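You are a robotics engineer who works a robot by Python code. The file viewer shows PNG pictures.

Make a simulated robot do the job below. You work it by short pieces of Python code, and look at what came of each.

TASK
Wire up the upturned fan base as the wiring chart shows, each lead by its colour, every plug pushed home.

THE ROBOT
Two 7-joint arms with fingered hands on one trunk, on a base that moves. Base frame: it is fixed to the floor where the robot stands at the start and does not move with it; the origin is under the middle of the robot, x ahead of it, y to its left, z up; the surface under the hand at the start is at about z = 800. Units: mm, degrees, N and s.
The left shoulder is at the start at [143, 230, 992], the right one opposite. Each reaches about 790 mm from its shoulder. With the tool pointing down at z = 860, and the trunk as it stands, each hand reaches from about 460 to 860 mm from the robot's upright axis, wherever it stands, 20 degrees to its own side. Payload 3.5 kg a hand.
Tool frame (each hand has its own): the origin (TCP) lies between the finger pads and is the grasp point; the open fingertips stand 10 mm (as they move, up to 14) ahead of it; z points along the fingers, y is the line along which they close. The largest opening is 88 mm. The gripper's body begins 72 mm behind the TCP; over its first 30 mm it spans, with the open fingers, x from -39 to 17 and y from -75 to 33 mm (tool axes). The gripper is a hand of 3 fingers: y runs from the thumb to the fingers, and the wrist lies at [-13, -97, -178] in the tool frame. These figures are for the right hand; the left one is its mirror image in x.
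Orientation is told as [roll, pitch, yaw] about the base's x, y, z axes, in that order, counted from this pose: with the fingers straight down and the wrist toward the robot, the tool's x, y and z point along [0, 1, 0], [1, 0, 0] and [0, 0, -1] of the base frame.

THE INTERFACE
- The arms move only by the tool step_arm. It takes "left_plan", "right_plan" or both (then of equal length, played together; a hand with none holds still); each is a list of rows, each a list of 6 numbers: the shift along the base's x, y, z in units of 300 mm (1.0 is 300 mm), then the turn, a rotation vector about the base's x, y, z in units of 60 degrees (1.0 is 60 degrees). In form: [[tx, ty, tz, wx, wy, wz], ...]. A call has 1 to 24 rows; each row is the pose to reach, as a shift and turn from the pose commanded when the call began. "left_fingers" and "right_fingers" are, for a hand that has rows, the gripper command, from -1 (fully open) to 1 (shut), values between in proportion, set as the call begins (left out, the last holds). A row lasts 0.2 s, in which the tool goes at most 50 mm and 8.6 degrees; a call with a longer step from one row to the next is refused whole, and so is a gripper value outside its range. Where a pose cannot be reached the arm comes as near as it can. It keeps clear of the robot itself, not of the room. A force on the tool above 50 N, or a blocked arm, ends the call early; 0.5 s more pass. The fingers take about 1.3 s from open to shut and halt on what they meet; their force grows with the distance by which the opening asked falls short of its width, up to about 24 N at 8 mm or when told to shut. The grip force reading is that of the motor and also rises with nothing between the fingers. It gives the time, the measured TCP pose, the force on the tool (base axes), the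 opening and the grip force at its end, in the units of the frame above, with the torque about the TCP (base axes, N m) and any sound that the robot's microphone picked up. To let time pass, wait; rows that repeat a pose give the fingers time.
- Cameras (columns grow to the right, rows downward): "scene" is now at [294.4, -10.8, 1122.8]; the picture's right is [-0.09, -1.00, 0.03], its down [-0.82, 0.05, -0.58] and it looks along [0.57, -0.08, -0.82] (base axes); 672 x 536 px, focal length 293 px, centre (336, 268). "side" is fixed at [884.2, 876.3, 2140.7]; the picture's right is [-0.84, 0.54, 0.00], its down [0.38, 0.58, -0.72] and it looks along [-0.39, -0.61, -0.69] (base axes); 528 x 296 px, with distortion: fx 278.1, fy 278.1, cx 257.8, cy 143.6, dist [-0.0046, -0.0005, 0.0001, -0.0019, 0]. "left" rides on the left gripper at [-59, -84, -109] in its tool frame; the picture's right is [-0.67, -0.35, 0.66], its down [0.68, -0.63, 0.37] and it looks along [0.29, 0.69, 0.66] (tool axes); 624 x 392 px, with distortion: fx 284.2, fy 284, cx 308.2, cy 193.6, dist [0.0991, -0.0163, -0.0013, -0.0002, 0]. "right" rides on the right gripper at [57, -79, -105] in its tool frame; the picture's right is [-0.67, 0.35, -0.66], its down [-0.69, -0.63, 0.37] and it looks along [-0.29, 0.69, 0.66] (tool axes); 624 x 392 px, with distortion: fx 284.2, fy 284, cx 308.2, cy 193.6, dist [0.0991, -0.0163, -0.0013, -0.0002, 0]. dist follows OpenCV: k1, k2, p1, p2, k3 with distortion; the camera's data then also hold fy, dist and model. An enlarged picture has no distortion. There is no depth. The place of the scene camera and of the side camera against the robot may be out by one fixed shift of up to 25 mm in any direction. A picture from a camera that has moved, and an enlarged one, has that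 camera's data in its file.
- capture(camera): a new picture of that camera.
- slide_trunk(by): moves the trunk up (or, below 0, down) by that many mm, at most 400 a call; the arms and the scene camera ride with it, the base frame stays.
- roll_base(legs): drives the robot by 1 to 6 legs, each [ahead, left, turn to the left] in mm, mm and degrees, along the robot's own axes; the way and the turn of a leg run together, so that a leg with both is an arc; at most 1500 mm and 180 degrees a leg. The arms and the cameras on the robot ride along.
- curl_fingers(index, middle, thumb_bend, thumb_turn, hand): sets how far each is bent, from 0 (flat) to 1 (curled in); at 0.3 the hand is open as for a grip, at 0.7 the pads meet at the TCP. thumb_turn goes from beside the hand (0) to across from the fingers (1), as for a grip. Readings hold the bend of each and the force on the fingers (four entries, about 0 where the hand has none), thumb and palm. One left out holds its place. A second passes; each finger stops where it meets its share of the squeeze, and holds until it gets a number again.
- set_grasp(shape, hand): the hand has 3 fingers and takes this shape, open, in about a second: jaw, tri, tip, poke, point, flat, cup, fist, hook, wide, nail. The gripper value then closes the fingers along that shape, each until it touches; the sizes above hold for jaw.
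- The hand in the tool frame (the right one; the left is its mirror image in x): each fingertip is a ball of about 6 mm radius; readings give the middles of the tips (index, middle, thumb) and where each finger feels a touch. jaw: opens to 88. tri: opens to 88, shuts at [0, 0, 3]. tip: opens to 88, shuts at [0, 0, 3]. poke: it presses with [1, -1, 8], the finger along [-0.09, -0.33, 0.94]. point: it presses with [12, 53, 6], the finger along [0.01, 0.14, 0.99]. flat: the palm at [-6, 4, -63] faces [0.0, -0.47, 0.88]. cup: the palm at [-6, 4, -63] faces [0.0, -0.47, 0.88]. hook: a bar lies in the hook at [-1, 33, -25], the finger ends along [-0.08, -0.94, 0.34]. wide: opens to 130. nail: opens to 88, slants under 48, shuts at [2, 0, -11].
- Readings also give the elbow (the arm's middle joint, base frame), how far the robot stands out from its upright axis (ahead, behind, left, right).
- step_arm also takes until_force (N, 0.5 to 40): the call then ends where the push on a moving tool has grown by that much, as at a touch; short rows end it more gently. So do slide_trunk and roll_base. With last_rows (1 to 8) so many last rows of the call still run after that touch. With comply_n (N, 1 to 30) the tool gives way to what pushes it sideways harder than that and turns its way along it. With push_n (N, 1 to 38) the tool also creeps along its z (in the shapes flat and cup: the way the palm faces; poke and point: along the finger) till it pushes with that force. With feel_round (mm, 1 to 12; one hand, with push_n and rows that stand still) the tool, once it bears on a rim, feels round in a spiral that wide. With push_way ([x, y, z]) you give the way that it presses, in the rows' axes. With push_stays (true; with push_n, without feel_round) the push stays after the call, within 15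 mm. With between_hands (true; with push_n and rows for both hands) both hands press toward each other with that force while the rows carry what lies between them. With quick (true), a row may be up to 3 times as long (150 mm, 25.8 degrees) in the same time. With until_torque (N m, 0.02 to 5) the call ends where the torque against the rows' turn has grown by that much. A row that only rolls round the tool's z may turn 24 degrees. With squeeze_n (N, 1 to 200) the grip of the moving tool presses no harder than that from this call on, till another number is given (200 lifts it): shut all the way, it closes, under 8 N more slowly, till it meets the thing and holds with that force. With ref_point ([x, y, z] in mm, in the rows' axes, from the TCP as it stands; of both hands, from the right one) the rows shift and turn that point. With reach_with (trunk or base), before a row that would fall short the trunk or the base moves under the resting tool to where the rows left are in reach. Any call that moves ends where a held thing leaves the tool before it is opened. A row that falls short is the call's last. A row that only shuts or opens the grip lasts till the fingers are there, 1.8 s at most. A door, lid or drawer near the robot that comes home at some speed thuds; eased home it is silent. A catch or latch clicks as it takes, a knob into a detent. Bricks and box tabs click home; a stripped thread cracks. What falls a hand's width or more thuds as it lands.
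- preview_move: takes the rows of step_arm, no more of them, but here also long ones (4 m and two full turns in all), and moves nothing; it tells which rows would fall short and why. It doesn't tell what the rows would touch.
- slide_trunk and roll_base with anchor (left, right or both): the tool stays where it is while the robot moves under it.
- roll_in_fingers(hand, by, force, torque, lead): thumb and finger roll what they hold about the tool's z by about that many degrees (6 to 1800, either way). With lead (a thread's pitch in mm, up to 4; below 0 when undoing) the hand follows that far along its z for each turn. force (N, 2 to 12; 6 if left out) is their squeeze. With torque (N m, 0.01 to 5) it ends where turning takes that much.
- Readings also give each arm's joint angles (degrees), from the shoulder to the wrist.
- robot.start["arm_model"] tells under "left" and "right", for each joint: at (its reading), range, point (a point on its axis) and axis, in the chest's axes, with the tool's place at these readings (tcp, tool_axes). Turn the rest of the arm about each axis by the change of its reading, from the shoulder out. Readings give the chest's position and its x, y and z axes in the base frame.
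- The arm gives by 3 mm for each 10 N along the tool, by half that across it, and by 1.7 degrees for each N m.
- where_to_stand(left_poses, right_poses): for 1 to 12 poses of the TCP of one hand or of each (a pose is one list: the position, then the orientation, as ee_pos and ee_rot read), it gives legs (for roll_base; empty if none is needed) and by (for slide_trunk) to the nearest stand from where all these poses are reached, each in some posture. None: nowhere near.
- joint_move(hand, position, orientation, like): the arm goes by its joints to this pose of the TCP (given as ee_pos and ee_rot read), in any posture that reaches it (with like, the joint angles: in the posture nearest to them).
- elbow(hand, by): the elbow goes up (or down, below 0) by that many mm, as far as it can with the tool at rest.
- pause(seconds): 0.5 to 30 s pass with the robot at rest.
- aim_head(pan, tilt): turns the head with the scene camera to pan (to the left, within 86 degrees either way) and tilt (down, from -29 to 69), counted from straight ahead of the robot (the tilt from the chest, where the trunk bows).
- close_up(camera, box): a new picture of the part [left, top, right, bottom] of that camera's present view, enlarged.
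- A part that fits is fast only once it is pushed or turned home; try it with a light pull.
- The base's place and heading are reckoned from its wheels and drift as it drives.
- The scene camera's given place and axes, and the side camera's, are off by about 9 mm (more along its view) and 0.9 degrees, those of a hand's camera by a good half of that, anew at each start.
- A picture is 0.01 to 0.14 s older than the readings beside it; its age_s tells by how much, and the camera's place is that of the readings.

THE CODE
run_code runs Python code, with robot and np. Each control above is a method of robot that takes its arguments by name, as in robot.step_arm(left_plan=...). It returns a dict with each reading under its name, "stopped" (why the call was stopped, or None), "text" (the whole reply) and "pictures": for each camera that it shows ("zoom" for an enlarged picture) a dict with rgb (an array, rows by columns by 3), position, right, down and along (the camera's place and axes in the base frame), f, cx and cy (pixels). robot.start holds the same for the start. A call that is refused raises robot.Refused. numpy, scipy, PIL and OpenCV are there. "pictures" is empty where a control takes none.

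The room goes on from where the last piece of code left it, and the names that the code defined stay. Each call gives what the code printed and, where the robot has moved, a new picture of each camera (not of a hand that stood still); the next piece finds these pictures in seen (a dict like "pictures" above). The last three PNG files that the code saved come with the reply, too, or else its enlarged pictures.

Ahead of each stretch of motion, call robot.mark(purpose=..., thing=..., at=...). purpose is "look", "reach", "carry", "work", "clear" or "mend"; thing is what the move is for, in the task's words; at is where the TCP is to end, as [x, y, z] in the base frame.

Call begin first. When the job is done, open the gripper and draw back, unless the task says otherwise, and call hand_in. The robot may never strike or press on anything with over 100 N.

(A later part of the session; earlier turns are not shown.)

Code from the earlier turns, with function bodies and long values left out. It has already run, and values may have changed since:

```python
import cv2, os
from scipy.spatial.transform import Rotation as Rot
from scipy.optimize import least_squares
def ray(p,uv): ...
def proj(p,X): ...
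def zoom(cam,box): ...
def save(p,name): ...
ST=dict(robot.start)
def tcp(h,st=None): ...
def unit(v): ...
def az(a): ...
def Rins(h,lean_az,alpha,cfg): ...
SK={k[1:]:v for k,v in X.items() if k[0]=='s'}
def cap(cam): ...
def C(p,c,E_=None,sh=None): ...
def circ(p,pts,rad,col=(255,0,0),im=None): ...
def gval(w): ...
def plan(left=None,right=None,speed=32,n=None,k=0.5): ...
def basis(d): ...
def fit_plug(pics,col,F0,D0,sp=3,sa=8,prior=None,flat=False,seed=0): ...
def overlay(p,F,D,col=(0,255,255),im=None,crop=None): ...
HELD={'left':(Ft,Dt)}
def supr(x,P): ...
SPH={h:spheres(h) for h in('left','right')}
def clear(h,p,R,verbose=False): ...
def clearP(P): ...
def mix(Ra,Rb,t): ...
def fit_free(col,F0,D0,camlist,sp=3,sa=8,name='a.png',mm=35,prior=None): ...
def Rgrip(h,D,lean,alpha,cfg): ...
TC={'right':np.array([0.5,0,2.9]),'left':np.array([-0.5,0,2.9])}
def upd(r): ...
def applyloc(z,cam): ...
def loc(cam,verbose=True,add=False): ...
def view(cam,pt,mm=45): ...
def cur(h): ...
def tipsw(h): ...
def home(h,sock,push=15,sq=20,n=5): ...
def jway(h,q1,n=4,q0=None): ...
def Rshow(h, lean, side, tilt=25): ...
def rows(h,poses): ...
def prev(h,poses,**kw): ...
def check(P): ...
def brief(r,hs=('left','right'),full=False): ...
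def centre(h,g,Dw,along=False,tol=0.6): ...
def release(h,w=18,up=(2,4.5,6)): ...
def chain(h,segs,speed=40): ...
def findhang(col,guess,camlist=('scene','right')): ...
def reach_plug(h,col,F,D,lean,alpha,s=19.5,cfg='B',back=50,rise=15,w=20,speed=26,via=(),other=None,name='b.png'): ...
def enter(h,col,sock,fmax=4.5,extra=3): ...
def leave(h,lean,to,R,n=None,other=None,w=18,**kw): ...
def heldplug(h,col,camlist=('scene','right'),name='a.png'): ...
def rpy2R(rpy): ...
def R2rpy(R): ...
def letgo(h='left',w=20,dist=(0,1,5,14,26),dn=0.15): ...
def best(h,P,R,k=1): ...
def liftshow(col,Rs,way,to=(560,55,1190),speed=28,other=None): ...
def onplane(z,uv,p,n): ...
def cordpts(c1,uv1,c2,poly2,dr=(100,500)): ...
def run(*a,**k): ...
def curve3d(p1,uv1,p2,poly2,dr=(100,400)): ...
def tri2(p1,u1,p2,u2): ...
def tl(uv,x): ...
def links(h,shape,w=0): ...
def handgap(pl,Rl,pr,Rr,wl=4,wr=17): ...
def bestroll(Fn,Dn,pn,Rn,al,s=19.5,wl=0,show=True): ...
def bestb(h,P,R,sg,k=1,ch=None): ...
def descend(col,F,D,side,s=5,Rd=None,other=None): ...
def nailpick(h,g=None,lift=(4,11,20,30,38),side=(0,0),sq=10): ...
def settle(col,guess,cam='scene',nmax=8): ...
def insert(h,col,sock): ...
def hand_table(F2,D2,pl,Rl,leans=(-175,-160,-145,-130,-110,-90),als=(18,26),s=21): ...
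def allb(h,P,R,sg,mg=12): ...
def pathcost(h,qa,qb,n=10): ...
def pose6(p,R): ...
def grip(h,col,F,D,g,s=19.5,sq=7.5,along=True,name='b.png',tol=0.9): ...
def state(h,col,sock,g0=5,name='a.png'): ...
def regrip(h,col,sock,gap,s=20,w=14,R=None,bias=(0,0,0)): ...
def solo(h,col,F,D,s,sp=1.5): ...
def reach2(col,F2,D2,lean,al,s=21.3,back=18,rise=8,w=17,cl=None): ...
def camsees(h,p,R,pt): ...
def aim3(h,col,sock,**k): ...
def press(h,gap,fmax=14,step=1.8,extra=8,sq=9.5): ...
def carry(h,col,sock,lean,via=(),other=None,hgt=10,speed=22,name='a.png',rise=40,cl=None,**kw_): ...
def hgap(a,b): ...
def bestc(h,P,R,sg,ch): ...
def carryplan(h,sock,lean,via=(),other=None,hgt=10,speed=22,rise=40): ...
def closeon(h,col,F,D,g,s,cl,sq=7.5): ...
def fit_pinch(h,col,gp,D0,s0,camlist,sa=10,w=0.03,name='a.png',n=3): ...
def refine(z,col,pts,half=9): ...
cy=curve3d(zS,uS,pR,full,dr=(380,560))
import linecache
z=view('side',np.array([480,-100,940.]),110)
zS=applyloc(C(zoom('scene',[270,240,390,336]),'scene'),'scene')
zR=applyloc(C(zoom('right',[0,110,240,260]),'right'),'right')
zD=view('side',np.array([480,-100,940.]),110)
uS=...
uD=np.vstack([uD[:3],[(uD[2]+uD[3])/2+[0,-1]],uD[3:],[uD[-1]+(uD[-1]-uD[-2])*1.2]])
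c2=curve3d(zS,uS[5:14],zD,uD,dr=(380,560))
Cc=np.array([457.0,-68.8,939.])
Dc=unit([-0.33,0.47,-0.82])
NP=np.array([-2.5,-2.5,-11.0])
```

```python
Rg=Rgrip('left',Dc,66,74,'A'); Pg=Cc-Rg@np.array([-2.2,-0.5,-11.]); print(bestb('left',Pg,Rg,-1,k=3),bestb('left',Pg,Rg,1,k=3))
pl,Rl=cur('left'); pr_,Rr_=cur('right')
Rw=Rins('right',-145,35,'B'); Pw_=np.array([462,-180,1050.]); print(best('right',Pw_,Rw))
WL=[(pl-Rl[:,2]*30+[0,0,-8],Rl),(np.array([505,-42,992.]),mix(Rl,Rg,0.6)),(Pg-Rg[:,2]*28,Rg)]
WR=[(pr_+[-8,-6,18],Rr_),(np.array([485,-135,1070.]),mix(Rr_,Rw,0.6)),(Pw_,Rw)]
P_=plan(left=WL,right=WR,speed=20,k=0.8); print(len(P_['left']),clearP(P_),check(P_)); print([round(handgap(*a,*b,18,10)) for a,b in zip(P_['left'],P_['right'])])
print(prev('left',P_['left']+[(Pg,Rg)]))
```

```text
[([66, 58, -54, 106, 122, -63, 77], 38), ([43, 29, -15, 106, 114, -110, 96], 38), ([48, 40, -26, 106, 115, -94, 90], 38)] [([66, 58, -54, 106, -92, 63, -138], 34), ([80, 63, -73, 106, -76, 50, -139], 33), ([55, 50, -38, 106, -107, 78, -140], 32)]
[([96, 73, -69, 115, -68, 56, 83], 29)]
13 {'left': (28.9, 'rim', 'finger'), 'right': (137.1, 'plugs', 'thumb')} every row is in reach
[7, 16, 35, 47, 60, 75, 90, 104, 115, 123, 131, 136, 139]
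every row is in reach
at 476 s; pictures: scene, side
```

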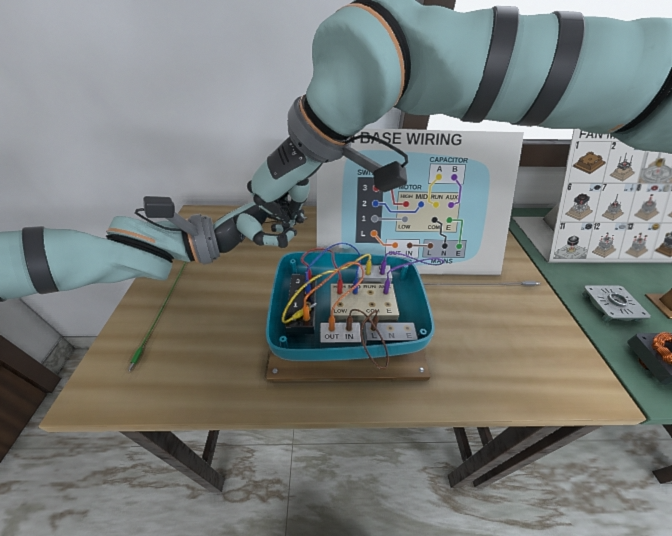

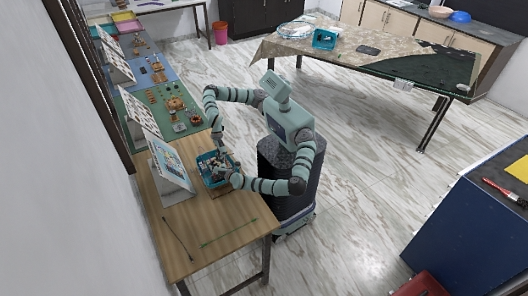

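```python
robot.mark(purpose='mend',thing='yellow lead: pinch its cord to lift the fallen plug',at=[float(v) for v in Pg])
P_=plan(left=WL+[(Pg,Rg)],right=WR,speed=20,k=0.85)
r=run(P_,rf=gval(18))
for c in ('scene','right','left'): loc(c)
ims=[]
for c in ('left','scene','right'):
    z=view(c,Cc,32)
    if z is None: continue
    im=circ(z,tipsw('left')[[0,2]],5); im=circ(z,[Cc+Dc*s for s in(-10,0,10)],1.5,(0,255,255),im=im); ims.append(cv2.resize(im,(int(im.shape[1]*400/im.shape[0]),400)))
save(np.hstack(ims),'a.png')
```

```text
t=480.2 L: pos [450.5, -76.6, 932.5] F [0.2, 0.5, 0.6] T [0.0, 0.0, 0.02] w 18.1 gf 0.1 tips [-1.5, 15.3, -9.8] [-2.0, -15.9, -11.1] ff [0.0, 0.1, 0.1, 0.1] q [125, 55, -133, 108, 9, 28, 166]
 R: pos [460.6, -180.6, 1049.7] F [0.1, 1.2, 1.1] T [0.0, 0.0, -0.01] w 15.7 gf 0.1 tips [0.6, 14.9, 4.1] [-0.5, -16.3, 2.4] ff [0.1, 0.0, 0.0, 0.0] q [92, 72, -62, 116, -73, 60, 86]
 loc scene 5 sockets: shift [ 0.04  0.07 -0.27] turn [0.03 0.06 0.  ]
 loc right 5 sockets: shift [-0.7   1.02 -0.21] turn [0.02 0.01 0.06]
 loc left 1 sockets: shift [-1.29 -0.01 -0.16] turn [ 0.    0.02 -0.03]
at 480 s; pictures: scene, right, left, side, a.png
```

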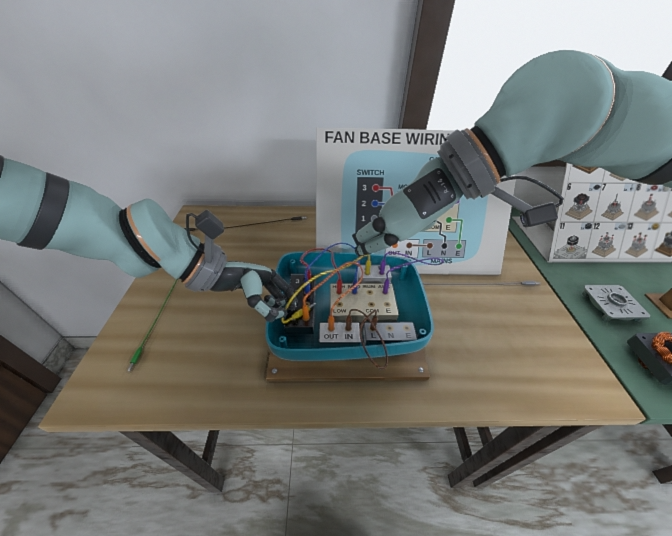

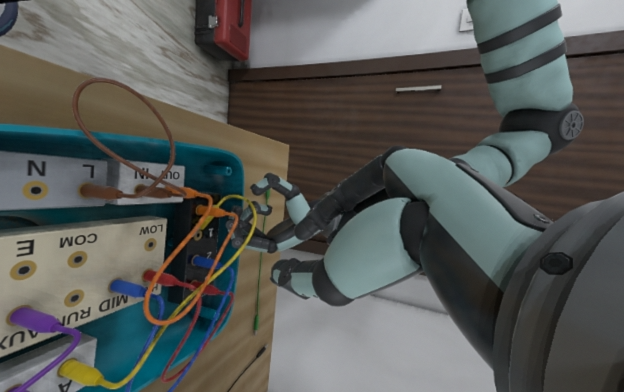

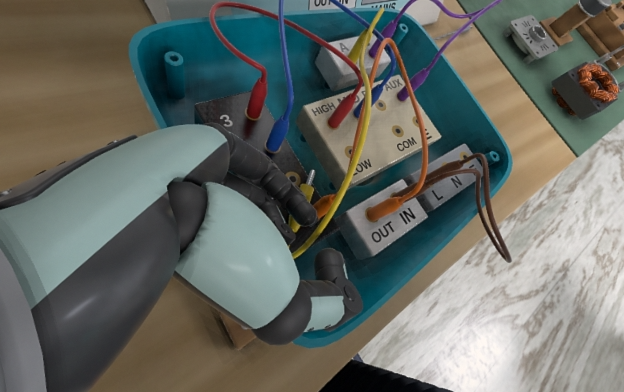

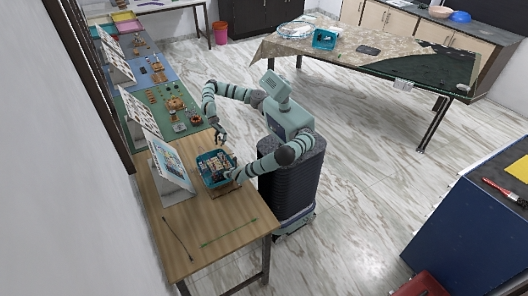

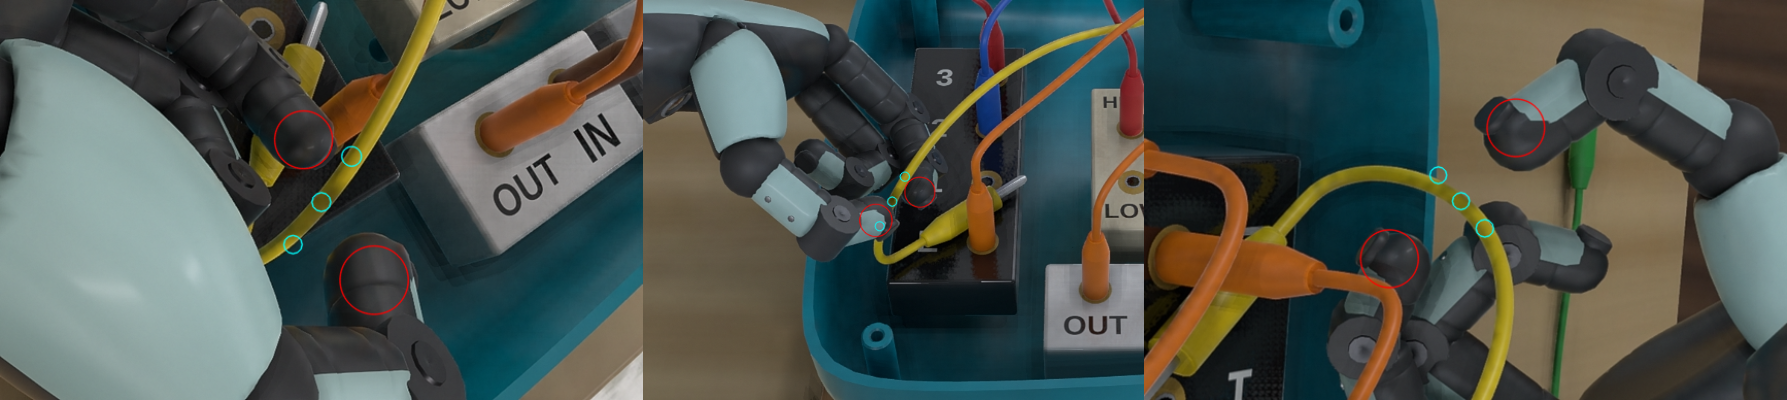

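```python
zL=view('left',Cc,32); zS=view('scene',Cc,32); zR=view('right',Cc,32)
def fit_line(col,zs,C0,D0,L=8):
    a,b=basis(D0); obs=[]
    for z in zs:
        u=proj(z,np.array([C0+D0*s for s in np.linspace(-L,L,5)])); sc=z['f']/np.linalg.norm(C0-z['position'])
        u=refine(z,col,refine(z,col,u,half=int(4*sc)),half=int(2.6*sc)); obs+= [ray(z,v) for v in u]
    def f(x):
        Cq=C0+a*x[0]+b*x[1]; Dq=unit(D0+a*x[2]+b*x[3]); return [(Cq-o)@unit(np.cross(d,Dq)) for o,d in obs]
    s=least_squares(f,np.zeros(4),loss='soft_l1',f_scale=0.4); x=s.x
    print('res',np.round(s.fun,1)); return C0+a*x[0]+b*x[1],unit(D0+a*x[2]+b*x[3])
C1,D1=fit_line('yellow',[zL,zS,zR],Cc,Dc); p,R=cur('left'); print(C1,D1,'tool',R.T@(C1-p),R.T@D1); print(robot.start['arm_model']['left'] if False else [j['range'] for j in robot.start['arm_model']['left']['joints']] if 'joints' in robot.start['arm_model']['left'] else robot.start['arm_model']['left'].keys())
save(np.hstack([cv2.resize(circ(z,[C1+D1*s for s in(-8,0,8)],1.5,(0,255,255)),(int(z['rgb'].shape[1]*300/z['rgb'].shape[0]),300)) for z in (zL,zS,zR)]),'a.png')
```

```text
res [ 0.   0.2  0.3  0.2  0.2  0.  -0.2 -0.2 -0.1 -0.1  0.3  0.  -0.1  0.1  0.5]
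[457.21 -69.02 938.79] [-0.23  0.46 -0.86] tool [ -0.89   0.39 -12.78] [0.97 0.1  0.24]
dict_keys(['at', 'range', 'point', 'axis', 'slides', 'tcp', 'tool_axes'])
at 480 s; pictures: a.png
```

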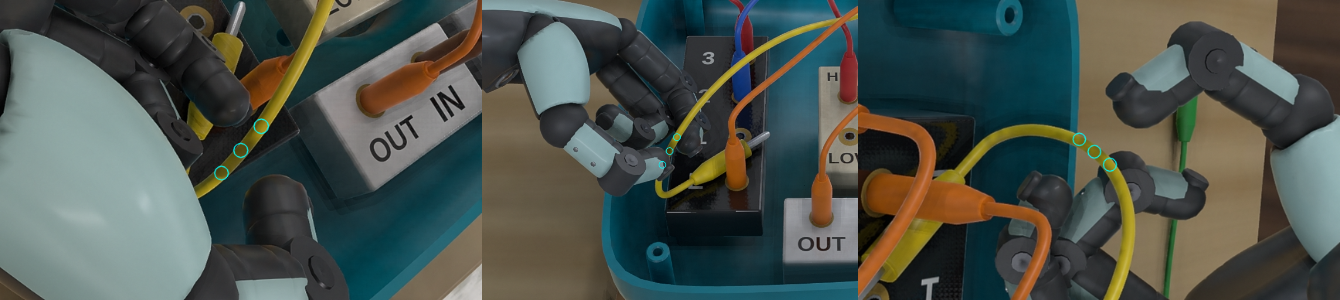

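```python
p,R=cur('left'); d=R@np.array([0,1.0,-2.0])
r=run({'left':[(p+d*0.7,R),(p+d,R),(p+d,R),(p+d,R),(p+d,R)]},lf=1,squeeze_n=6)
for c in ('scene','right','left'): loc(c,False)
zs=[view(c,C1,25) for c in ('left','scene','right')]
save(np.hstack([cv2.resize(np.clip(z['rgb']*1.3,0,255).astype(np.uint8),(int(z['rgb'].shape[1]*380/z['rgb'].shape[0]),380)) for z in zs]),'a.png'); print(robot.start['arm_model']['left']['range'])
```

```text
t=481.7 L: pos [452.6, -74.9, 931.7] F [-0.8, 0.5, 0.1] T [0.05, 0.02, -0.02] w 0.0 gf 6.0 tips [-2.8, 3.4, -9.5] [-2.3, -8.1, -11.6] ff [0.0, 0.0, 0.0, 0.0] q [125, 55, -133, 107, 8, 29, 165]
  >> left_mean force: [0.12, 0.18, -0.03]
[[-66.0, 170.0], [-23.0, 147.0], [-147.0, 147.0], [2.0, 144.0], [-164.0, 164.0], [-164.0, 164.0], [-172.0, 172.0]]
at 482 s; pictures: scene, left, side, a.png
```

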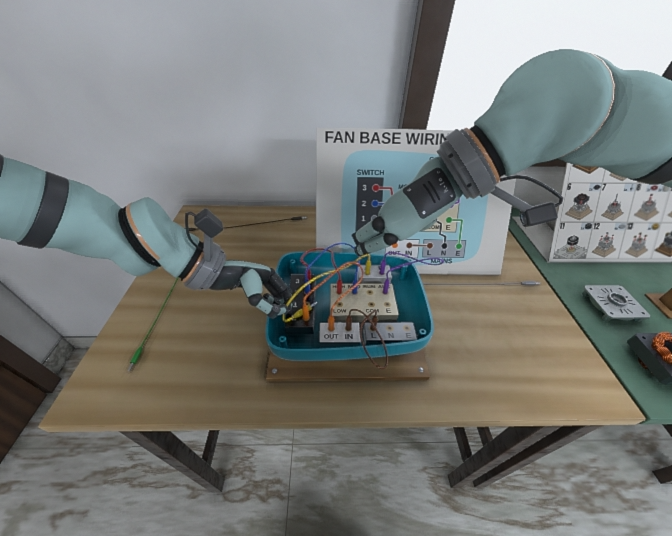

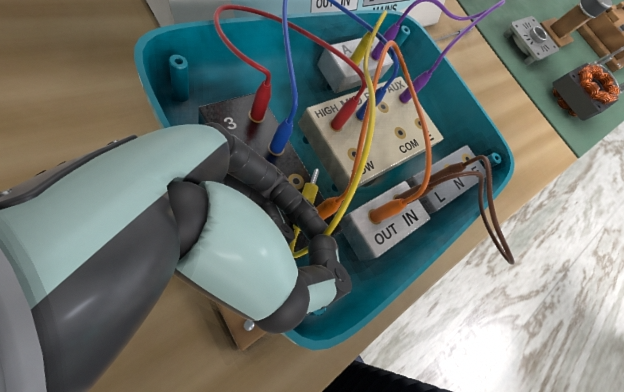

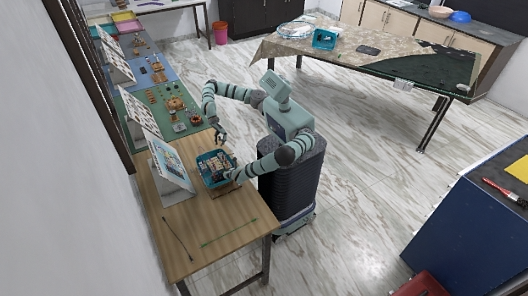

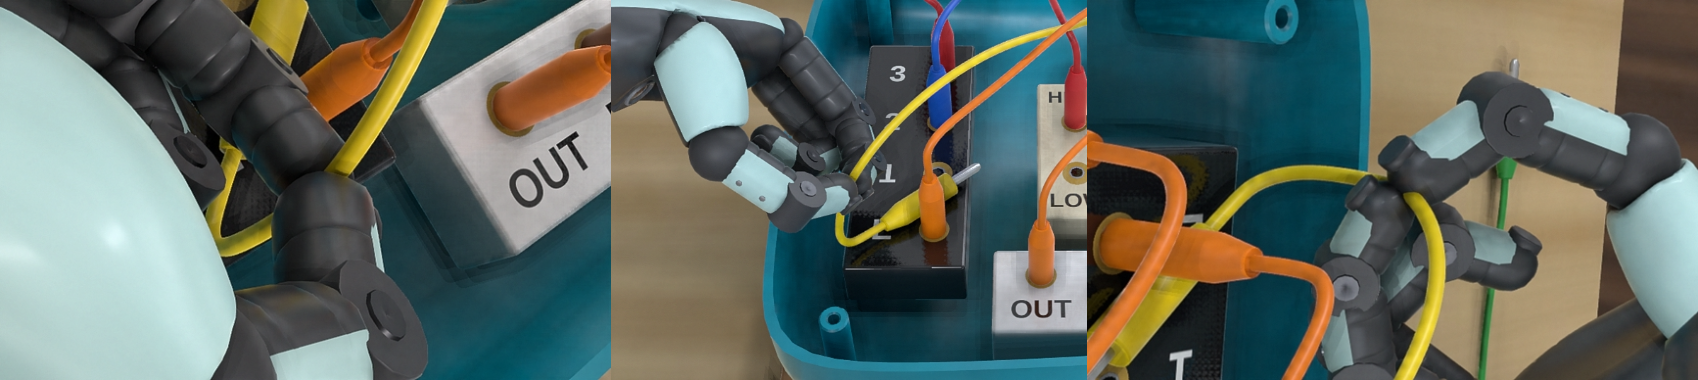

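```python
p,R=cur('left'); Cp=p+R@NP; At=SK['A']+[0,0,32]
Rf=Rot.from_rotvec(np.radians(12)*unit(np.cross(R[:,2],[0,0,1]))).as_matrix()@R; print(Rf[:,2],Rf[:,0])
W=[]
for P_,t in(((455,-65,960),0.1),((460,-70,990),0.4),((472,-86,1022),0.8),((483,-102,1046),1)):
    Rk=mix(R,Rf,t); W.append((np.array(P_)-Rk@NP,Rk)); print(round(np.linalg.norm(np.array(P_)-At)))
print(round(np.linalg.norm(Cp-At)),bestb('left',*W[-1],1,k=3))
P_=plan(left=W,speed=14,k=0.8); print(check(P_),clearP(P_),min(handgap(*a,*cur('right'),0,18) for a in P_['left']))
robot.mark(purpose='mend',thing='yellow lead: lift the fallen plug by its cord',at=[float(v) for v in W[-1][0]])
r=run(P_)
```

```text
[-0.65 -0.71 -0.28] [-0.28  0.56 -0.78]
178
179
174
172
172 [([69, 47, -38, 96, -92, 80, -137], 35), ([78, 55, -54, 96, -75, 68, -139], 33), ([62, 38, -25, 96, -108, 94, -140], 32)]
every row is in reach {'left': (18.0, 'rim', 'finger')} 57.86589206766037
t=484.0 L: pos [477.4, -109.4, 1041.0] F [0.0, -0.2, 0.0] T [-0.02, 0.0, 0.02] w 0.0 gf 6.0 tips [-4.0, 1.4, -11.0] [-1.3, -5.9, -11.8] ff [0.0, 0.0, 0.1, 0.0] q [132, 53, -130, 96, 9, 50, 171]
at 484 s; pictures: scene, left, side
```

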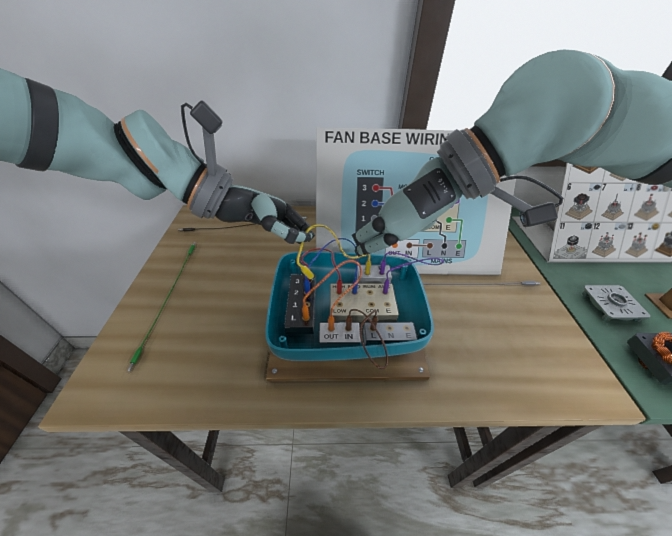

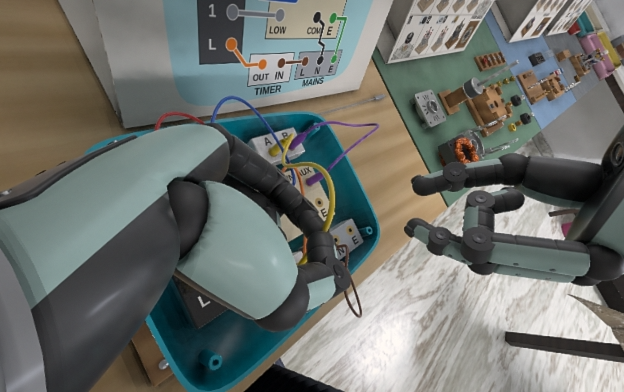

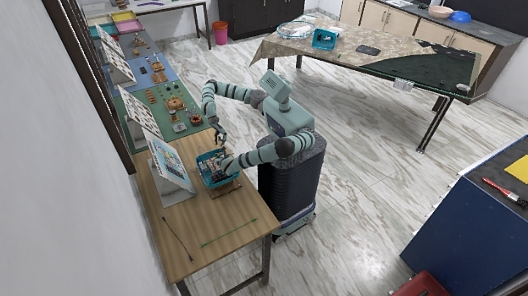

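```python
for c in ('scene','right','left'): loc(c)
zS=applyloc(C(zoom('scene',[260,200,385,300]),'scene'),'scene'); save(zS['rgb'],'a.png')
pR=applyloc(C(cap('right'),'right'),'right'); save(pR['rgb'],'b.png'); zD=view('side',np.array([485,-110,1000.]),90); save(zD['rgb'],'c.png')
```

```text
loc scene 5 sockets: shift [ 0.04  0.06 -0.28] turn [ 0.02  0.07 -0.  ]
 loc right 5 sockets: shift [-0.63  1.33 -0.14] turn [0.03 0.01 0.06]
 loc left 2 sockets: shift [-1.02 -0.32  0.49] turn [-0.02  0.03 -0.03]
at 484 s; pictures: a.png, b.png, c.png
```

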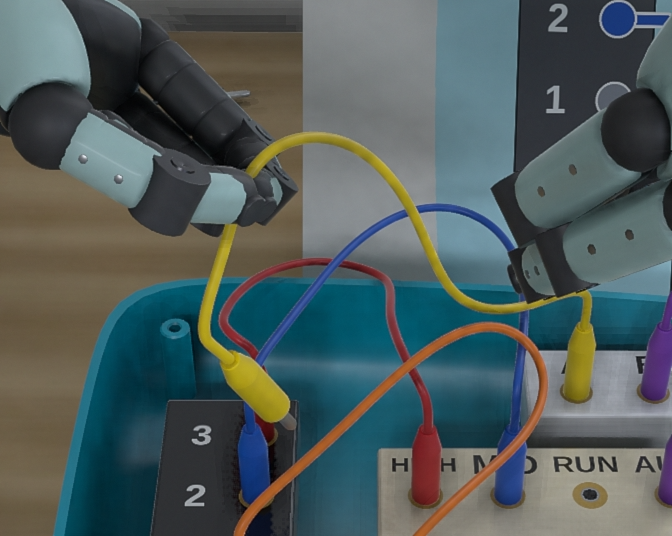

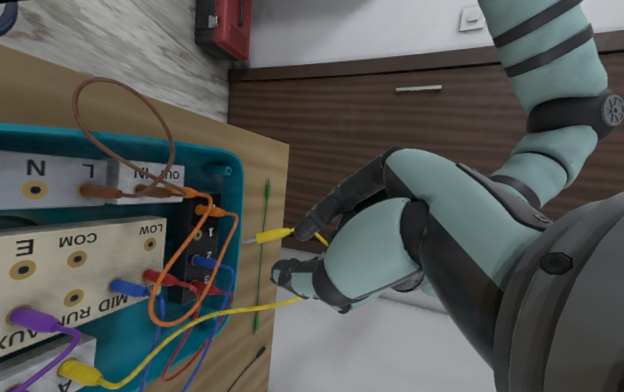

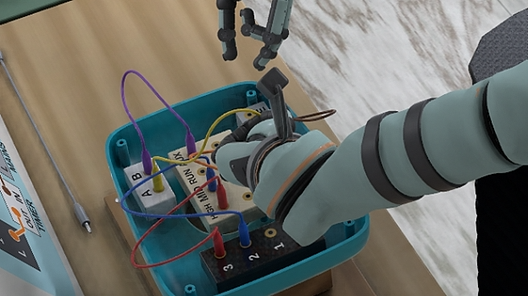

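```python
Tl=tri2(zS,(226,357),pR,(294,232)); Tp=tri2(zS,(295,427),pR,(243,241)); print(Tl,Tp)
D0=unit(Tp[0]-Tl[0]); F,D=fit_free('yellow',Tp[0]-14*D0,D0,['scene','right'],sp=3,sa=6)
pl,Rl=cur('left'); print('pinch',pl+Rl@NP)
for al in (25,33):
  for lean in (-100,-120,-135,-150,-165,-180):
    Rr=Rgrip('right',D,lean,al,'B'); pr=F-18.5*D-Rr@TC['right']; print(al,lean,np.round(Rr[:,2],2),round(handgap(pl,Rl,pr,Rr,0,17),1),clear('right',pr,Rr),best('right',pr,Rr))
```

```text
(array([ 474.62,  -95.93, 1006.6 ]), [np.float64(1.4890933705238114), np.float64(1.4890933705237825)]) (array([ 486.85, -112.25,  965.41]), [np.float64(0.03229549218269326), np.float64(0.03229549218248943)])
yellow front [ 484.09 -106.78  976.53] dir [ 0.31 -0.33 -0.89] tilt 27.0 [0.75, 1.01]
pinch [ 482.38 -102.32 1047.94]
25 -100 [ 0.39  0.09 -0.92] -11.1 (88.9, 'plugs', 'finger') [([112, 38, -82, 85, -88, 99, 44], 58)]
25 -120 [ 0.51  0.05 -0.86] -0.4 (87.3, 'plugs', 'finger') [([113, 44, -84, 97, -87, 80, 71], 47)]
25 -135 [ 0.58 -0.01 -0.81] 7.4 (84.9, 'plugs', 'finger') [([114, 47, -86, 104, -92, 69, 93], 40)]
25 -150 [ 0.63 -0.08 -0.77] 12.3 (83.3, 'plugs', 'finger') [([116, 48, -88, 111, -103, 62, 116], 33)]
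25 -165 [ 0.67 -0.16 -0.73] 15.8 (82.4, 'plugs', 'finger') [([118, 48, -90, 116, -117, 61, 141], 28)]
25 -180 [ 0.68 -0.26 -0.69] 19.2 (82.5, 'plugs', 'finger') [([106, 45, -78, 120, -142, 81, 152], 20)]
33 -100 [ 0.4   0.23 -0.89] -7.4 (85.2, 'plugs', 'finger') [([110, 42, -82, 90, -83, 91, 42], 54)]
33 -120 [ 0.56  0.17 -0.81] 3.7 (84.1, 'plugs', 'finger') [([112, 48, -84, 102, -85, 71, 70], 42)]
33 -135 [ 0.65  0.1  -0.76] 11.1 (82.7, 'plugs', 'finger') [([113, 50, -86, 110, -94, 60, 94], 34)]
33 -150 [ 0.72  0.01 -0.7 ] 17.8 (80.4, 'plugs', 'finger') [([115, 51, -89, 116, -109, 55, 121], 28)]
33 -165 [ 0.76 -0.1  -0.64] 23.8 (79.0, 'plugs', 'finger') [([118, 50, -92, 121, -129, 57, 147], 23)]
33 -180 [ 0.78 -0.22 -0.59] 25.5 (78.6, 'plugs', 'finger') [([147, 38, -122, 125, -142, 42, -160], 12)]
at 484 s; pictures: a.png
```

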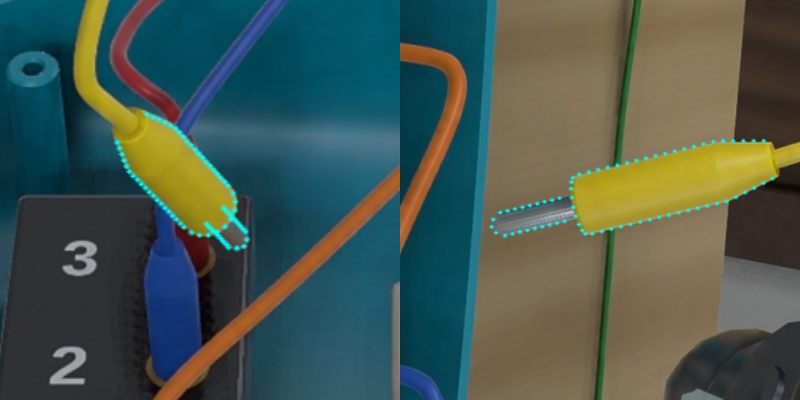

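```python
Rg=Rgrip('right',D,-147,31,'B'); Pg=F-18.5*D-Rg@TC['right']; p0,Ra=cur('right')
via=[(np.array([447,-150,1022.]),mix(Ra,Rg,0.7))]
P_=plan(right=via+[(Pg+az(-147)*32+[0,0,6],Rg),(Pg,Rg)],speed=18,k=0.9); print([round(handgap(pl,Rl,*w,0,18)) for w in P_['right']],check(P_))
assert min(handgap(pl,Rl,*w,0,18) for w in P_['right'])>10
F,D,g=reach_plug('right','yellow',F,D,-147,31,s=18.5,back=32,rise=6,w=18,speed=18,via=via)
```

```text
[56, 54, 52, 49, 47, 44, 38, 29, 20, 16] every row is in reach
t=486.5 R: pos [477.6, -102.4, 994.4] F [-0.2, -0.5, 0.0] T [0.0, 0.01, 0.02] w 15.7 gf 0.1 tips [0.6, 14.9, 4.1] [-0.5, -16.3, 2.4] ff [0.0, 0.0, 0.0, 0.0] q [109, 50, -80, 115, -110, 64, 113]
 loc right 4 sockets: shift [-0.94 -0.73 -0.86] turn [-0.02  0.03 -0.03]
 loc scene 5 sockets: shift [ 0.05  0.07 -0.29] turn [0.03 0.07 0.  ]
grip point in tool [-3.15  2.41  2.86] dir [ 0.53 -0.03  0.85] q [0.81, 0.01] world front [ 484.81 -105.94  975.63] dir [ 0.3  -0.36 -0.88]
at 487 s; pictures: scene, right, side, b.png
```

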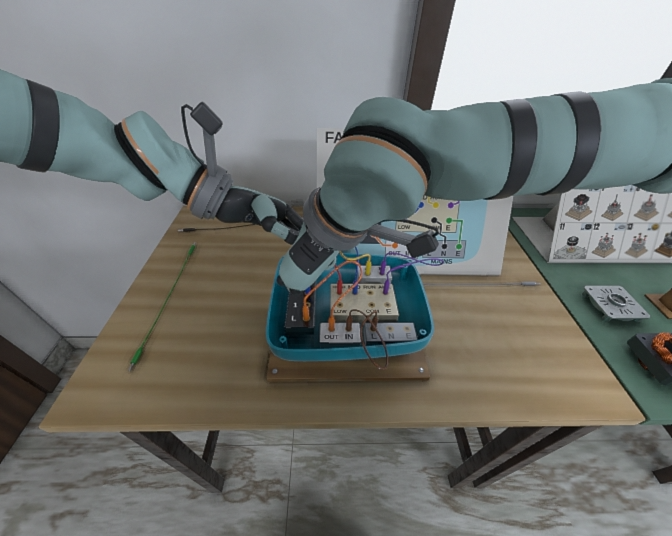

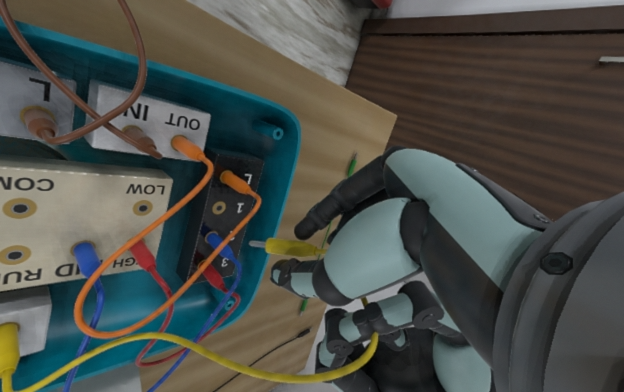

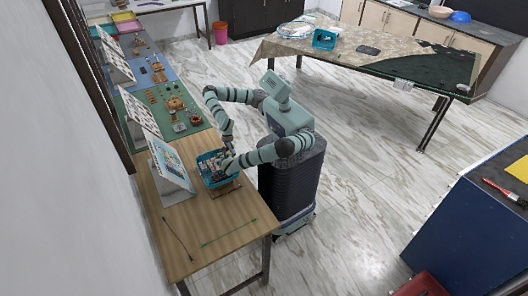

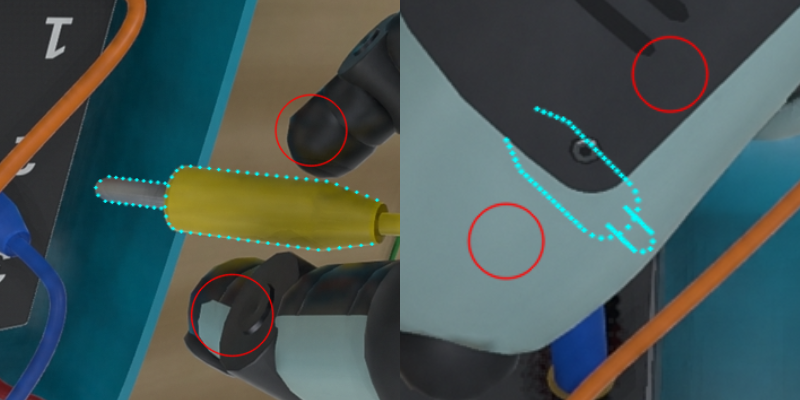

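```python
Fp=np.array([484.09,-106.78,976.53]); Dp=unit([0.31,-0.33,-0.89]); p,R=cur('right'); print('prior in tool',R.T@(Fp-18.5*Dp-p),R.T@Dp)
zR=view('right',Fp-10*Dp,30)
F,D,q=fit_plug([zR],'yellow',Fp,Dp,1.5,2,prior=lambda F,D:0.02*((F-Fp)**2).sum(1)); g=R.T@(F-18.5*D-p); print(F,D,q,g,R.T@D)
ims=[overlay(zR,F,D,crop=28,im=circ(zR,tipsw('right')[[0,2]],5))]
for c in ('left','side'):
    z=view(c,Fp-10*Dp,30)
    if z is not None: ims.append(overlay(z,F,D,crop=40,im=circ(z,tipsw('right')[[0,2]],5)))
save(np.hstack(ims),'a.png')
```

```text
prior in tool [-2.34  1.29  1.5 ] [ 0.51 -0.    0.86]
[ 484.46 -106.4   976.14] [ 0.3  -0.36 -0.88] [0.76] [-2.99  2.02  2.29] [ 0.53 -0.03  0.85]
at 487 s; pictures: a.png
```

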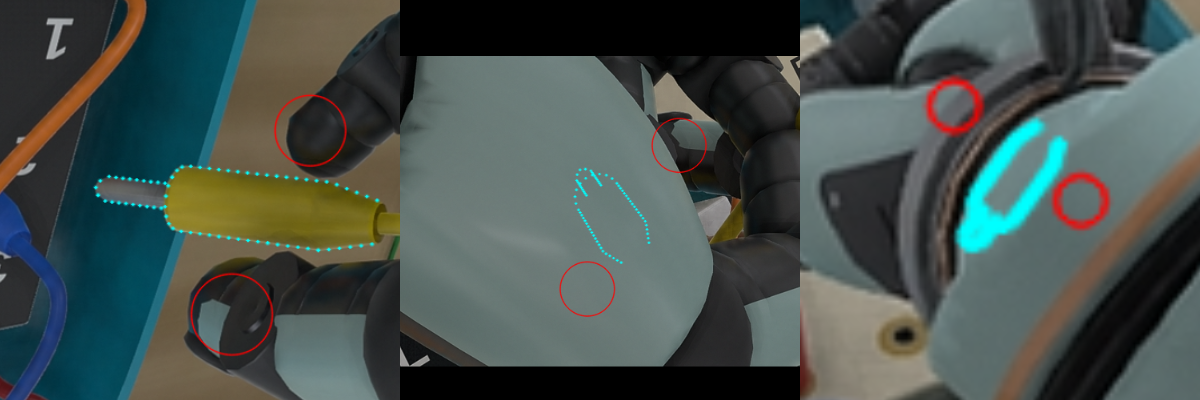

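```python
p,R=cur('right'); e=np.array([-2.7,1.7,1.9])-TC['right']
r=run({'right':[(p+R@e,R)]*2})
loc('right'); p,R=cur('right'); print('prior in tool',R.T@(Fp-18.5*Dp-p),R.T@Dp)
zR=view('right',Fp-10*Dp,30)
for w in (0.05,0.002):
    F,D,q=fit_plug([zR],'yellow',Fp,Dp,1.5,2,prior=lambda F,D:w*((F-Fp)**2).sum(1)); g=R.T@(F-18.5*D-p); print(F,D,q,g,R.T@D)
save(overlay(zR,F,D,crop=28,im=circ(zR,tipsw('right')[[0,2]],5)),'a.png')
```

```text
t=487.1 R: pos [477.0, -98.2, 996.8] F [0.3, -0.1, -0.3] T [-0.01, -0.01, -0.04] w 15.7 gf 0.1 tips [0.6, 14.9, 4.1] [-0.5, -16.3, 2.4] ff [0.0, 0.0, 0.1, 0.0] q [110, 50, -80, 114, -110, 64, 114]
 loc right 2 sockets: shift [ 0.07  0.39 -0.45] turn [-0.  0.  0.]
prior in tool [ 2.91 -1.31  3.26] [ 0.51 -0.01  0.86]
[ 484.3  -106.57  976.53] [ 0.29 -0.37 -0.88] [0.78] [ 2.12 -0.84  3.76] [ 0.54 -0.03  0.84]
[ 485.31 -105.34  975.06] [ 0.3  -0.36 -0.88] [0.84] [1.66 0.28 5.45] [ 0.54 -0.03  0.84]
at 487 s; pictures: scene, right, side, a.png
```

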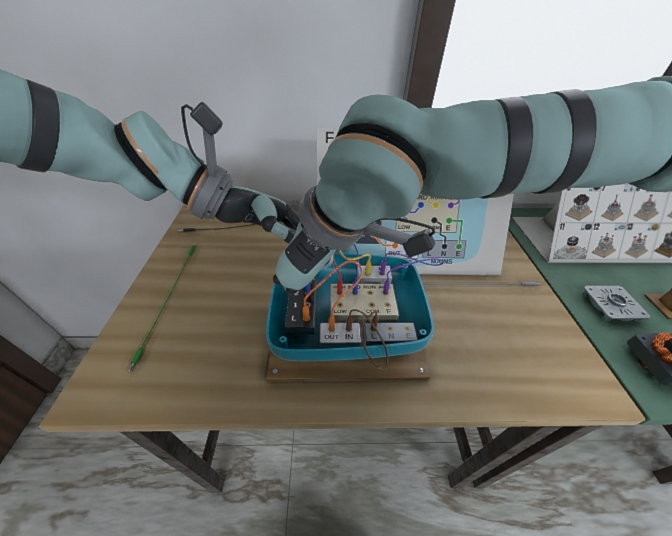

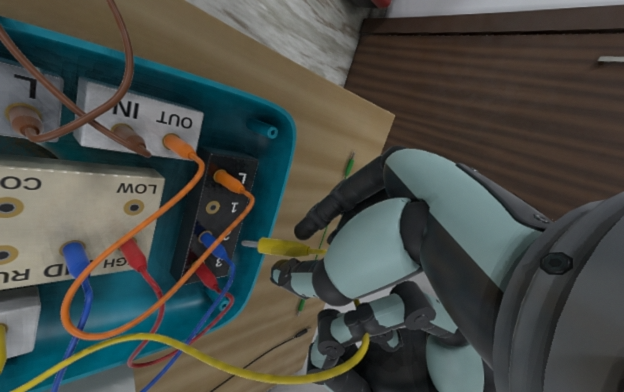

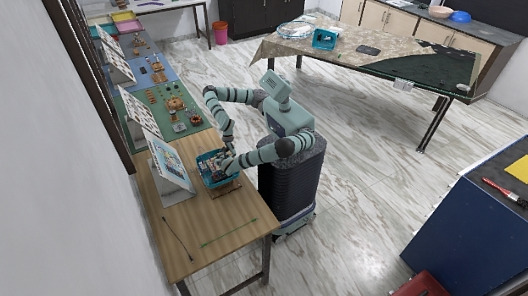

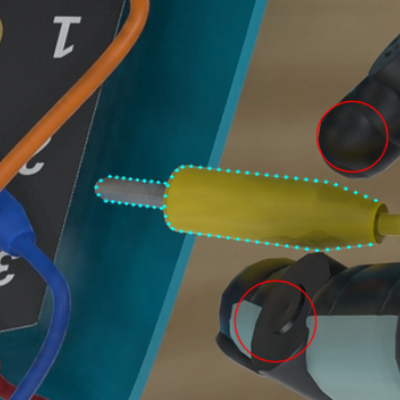

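```python
r=run({'right':[cur('right')]*5},rf=1,squeeze_n=7.5)
def held1(h,col,F,D,camlist,name='a.png',w=0.1):
    p,R=cur(h); tp=np.array(ST[h+'_fingertips'])[[0,2]].mean(0)
    zs_=[z for z in(view(c,F-10*D,30) for c in camlist) if z is not None]
    def pr(F,D):
        Ft=(F-p)@R; Dt=D@R; k=(tp[2]-Ft[:,2])/Dt[:,2]; return w*(Ft[:,1]+Dt[:,1]*k-tp[1])**2
    F,D,q=fit_plug(zs_,col,F,D,2,5,prior=pr); Ft,Dt=R.T@(F-p),R.T@D; HELD[h]=(Ft,Dt); k=(tp[2]-Ft[2])/Dt[2]
    save(np.hstack([overlay(z,F,D,crop=28,im=circ(z,tipsw(h)[[0,2]],5)) for z in zs_]),name)
    print('tips mid',tp,'axis there',Ft+Dt*k,'s %.1f'%-k,'dir',Dt,q,'touch',ST[h+'_touch']); return F,D
F,D=held1('right','yellow',F,D,['right'])
```

```text
t=488.9 R: pos [477.0, -98.6, 996.8] F [0.4, 0.2, 0.9] T [-0.02, 0.01, -0.02] w 2.3 gf 3.1 tips [0.7, 6.9, 3.9] [-0.4, -9.7, 3.3] ff [4.0, 0.0, 4.0, 0.0] q [110, 50, -80, 114, -110, 64, 114]
  >> right_mean force: [-0.03, 0.16, 0.27] | right_touch: [[1.0, 4.8, 2.7], -, [1.8, -5.1, 2.6]]
tips mid [ 0.15 -1.4   3.6 ] axis there [ 3.17 -1.21  3.6 ] s 17.4 dir [ 0.54 -0.07  0.84] [0.81] touch [[1.0, 4.8, 2.7], None, [1.8, -5.1, 2.6]]
at 489 s; pictures: scene, right, side, a.png
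```

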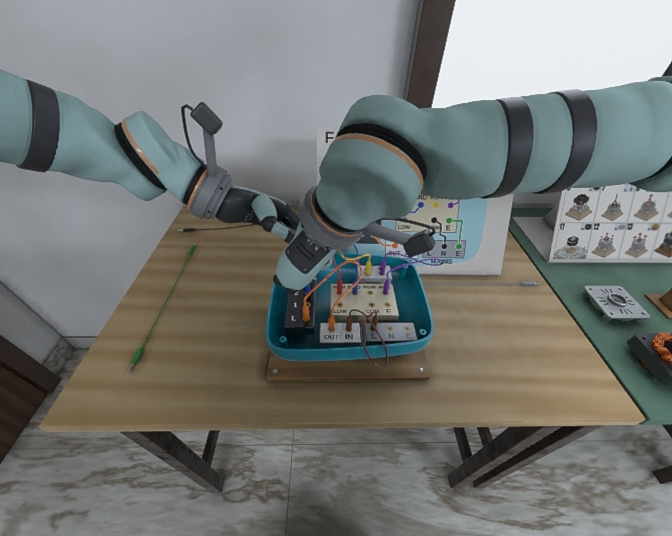

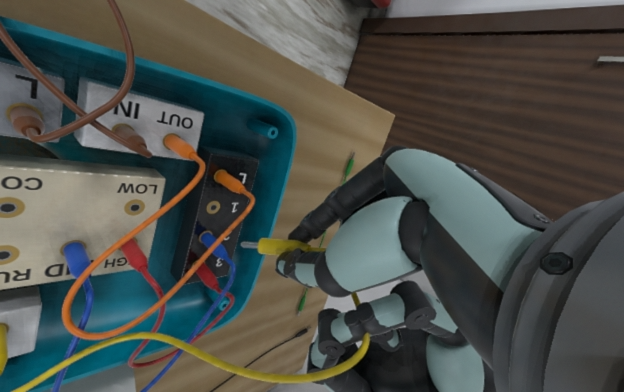

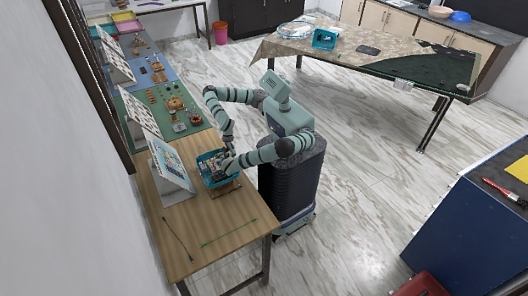

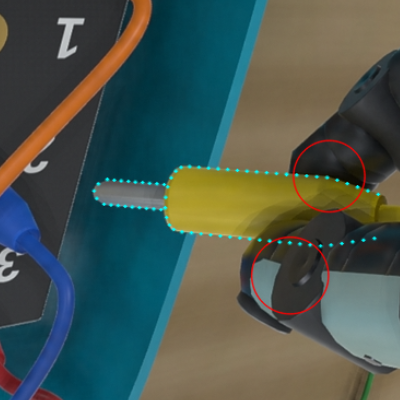

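```python
p,R=cur('right'); d=R@(np.array([0.84,0,-0.54])*2.3+np.array([0.54,0,0.84])*-0.6+[0,-0.4,0])
r=run({'right':[(p+d*t,R) for t in (0,0.4,1,1)]},rf=gval(14))
p2,R2=cur('right'); print('moved',R.T@(tcp('right')-p))
zR=view('right',F-10*D,30); Fq=F.copy()
F,D,q=fit_plug([zR],'yellow',Fq,D,1.5,2,prior=lambda F,D:0.1*((F-Fq)**2).sum(1)); Ft,Dt=R2.T@(F-p2),R2.T@D; print(q,'axis at 3.5',Ft+Dt*(3.5-Ft[2])/Dt[2],(Ft[2]-3.5)/Dt[2])
save(overlay(zR,F,D,crop=28,im=circ(zR,tipsw('right')[[0,2]],5)),'a.png')
```

```text
t=490.7 R: pos [474.5, -98.7, 997.5] F [0.7, 0.0, 0.6] T [0.01, -0.02, -0.03] w 14.6 gf 0.1 tips [0.8, 12.8, 3.1] [-0.2, -14.1, 3.2] ff [0.0, 0.1, 0.1, 0.0] q [110, 50, -80, 115, -110, 65, 114]
moved [ 1.06  0.83 -2.22]
[0.75] axis at 3.5 [ 0.36 -2.17  3.5 ] 20.367942713938366
at 491 s; pictures: scene, right, side, a.png
```

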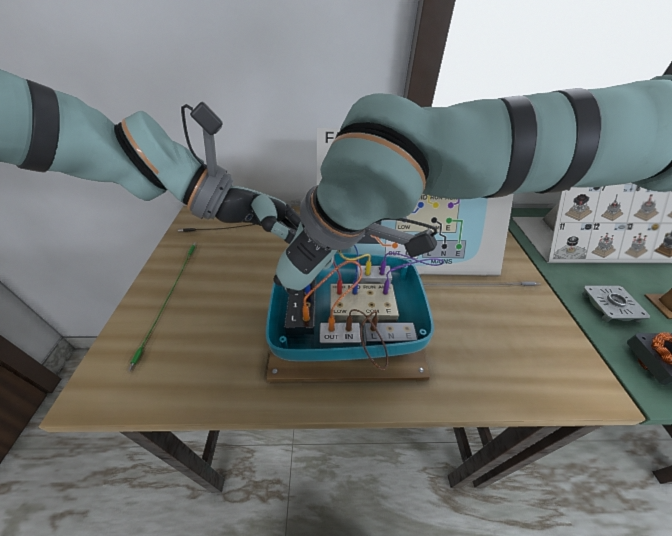

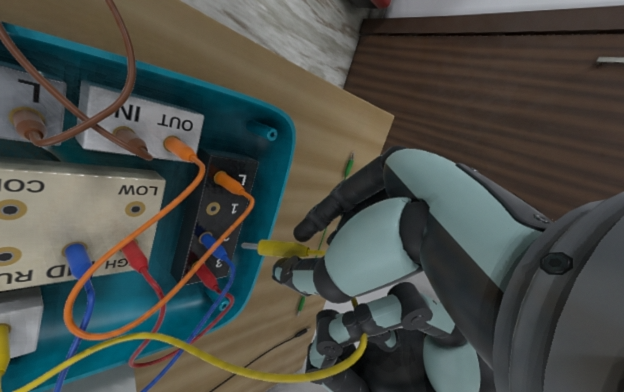

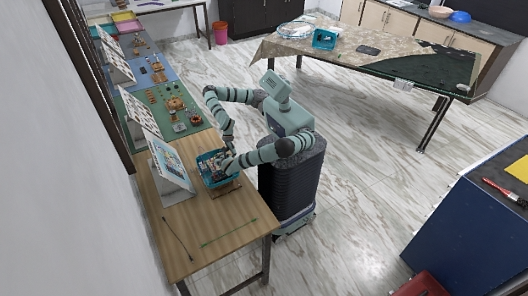

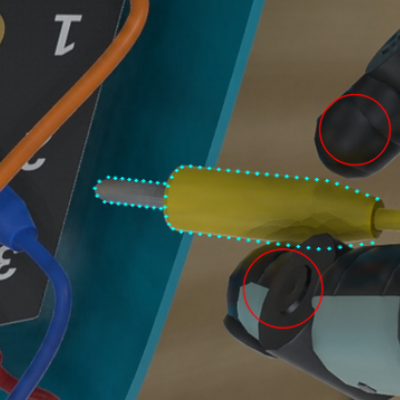

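```python
r=run({'right':[cur('right')]*5},rf=1,squeeze_n=7.5)
F,D=held1('right','yellow',F,D,['right'])
```

```text
t=492.6 R: pos [474.6, -98.7, 997.4] F [0.3, -0.1, -0.3] T [0.0, -0.03, 0.03] w 7.5 gf 7.5 tips [-0.1, 9.3, 2.9] [0.8, -8.1, 1.8] ff [6.9, 0.1, 6.9, 0.0] q [110, 50, -80, 115, -110, 65, 114]
  >> right_mean force: [0.04, -0.2, 0.08] | right_touch: [[0.0, 4.5, 3.2], -, [0.1, -3.9, 1.8]]
tips mid [0.35 0.6  2.35] axis there [-1.73  0.7   2.35] s 23.0 dir [ 0.57 -0.07  0.82] [0.84] touch [[0.0, 4.5, 3.2], None, [0.1, -3.9, 1.8]]
at 493 s; pictures: scene, right, side, a.png
```

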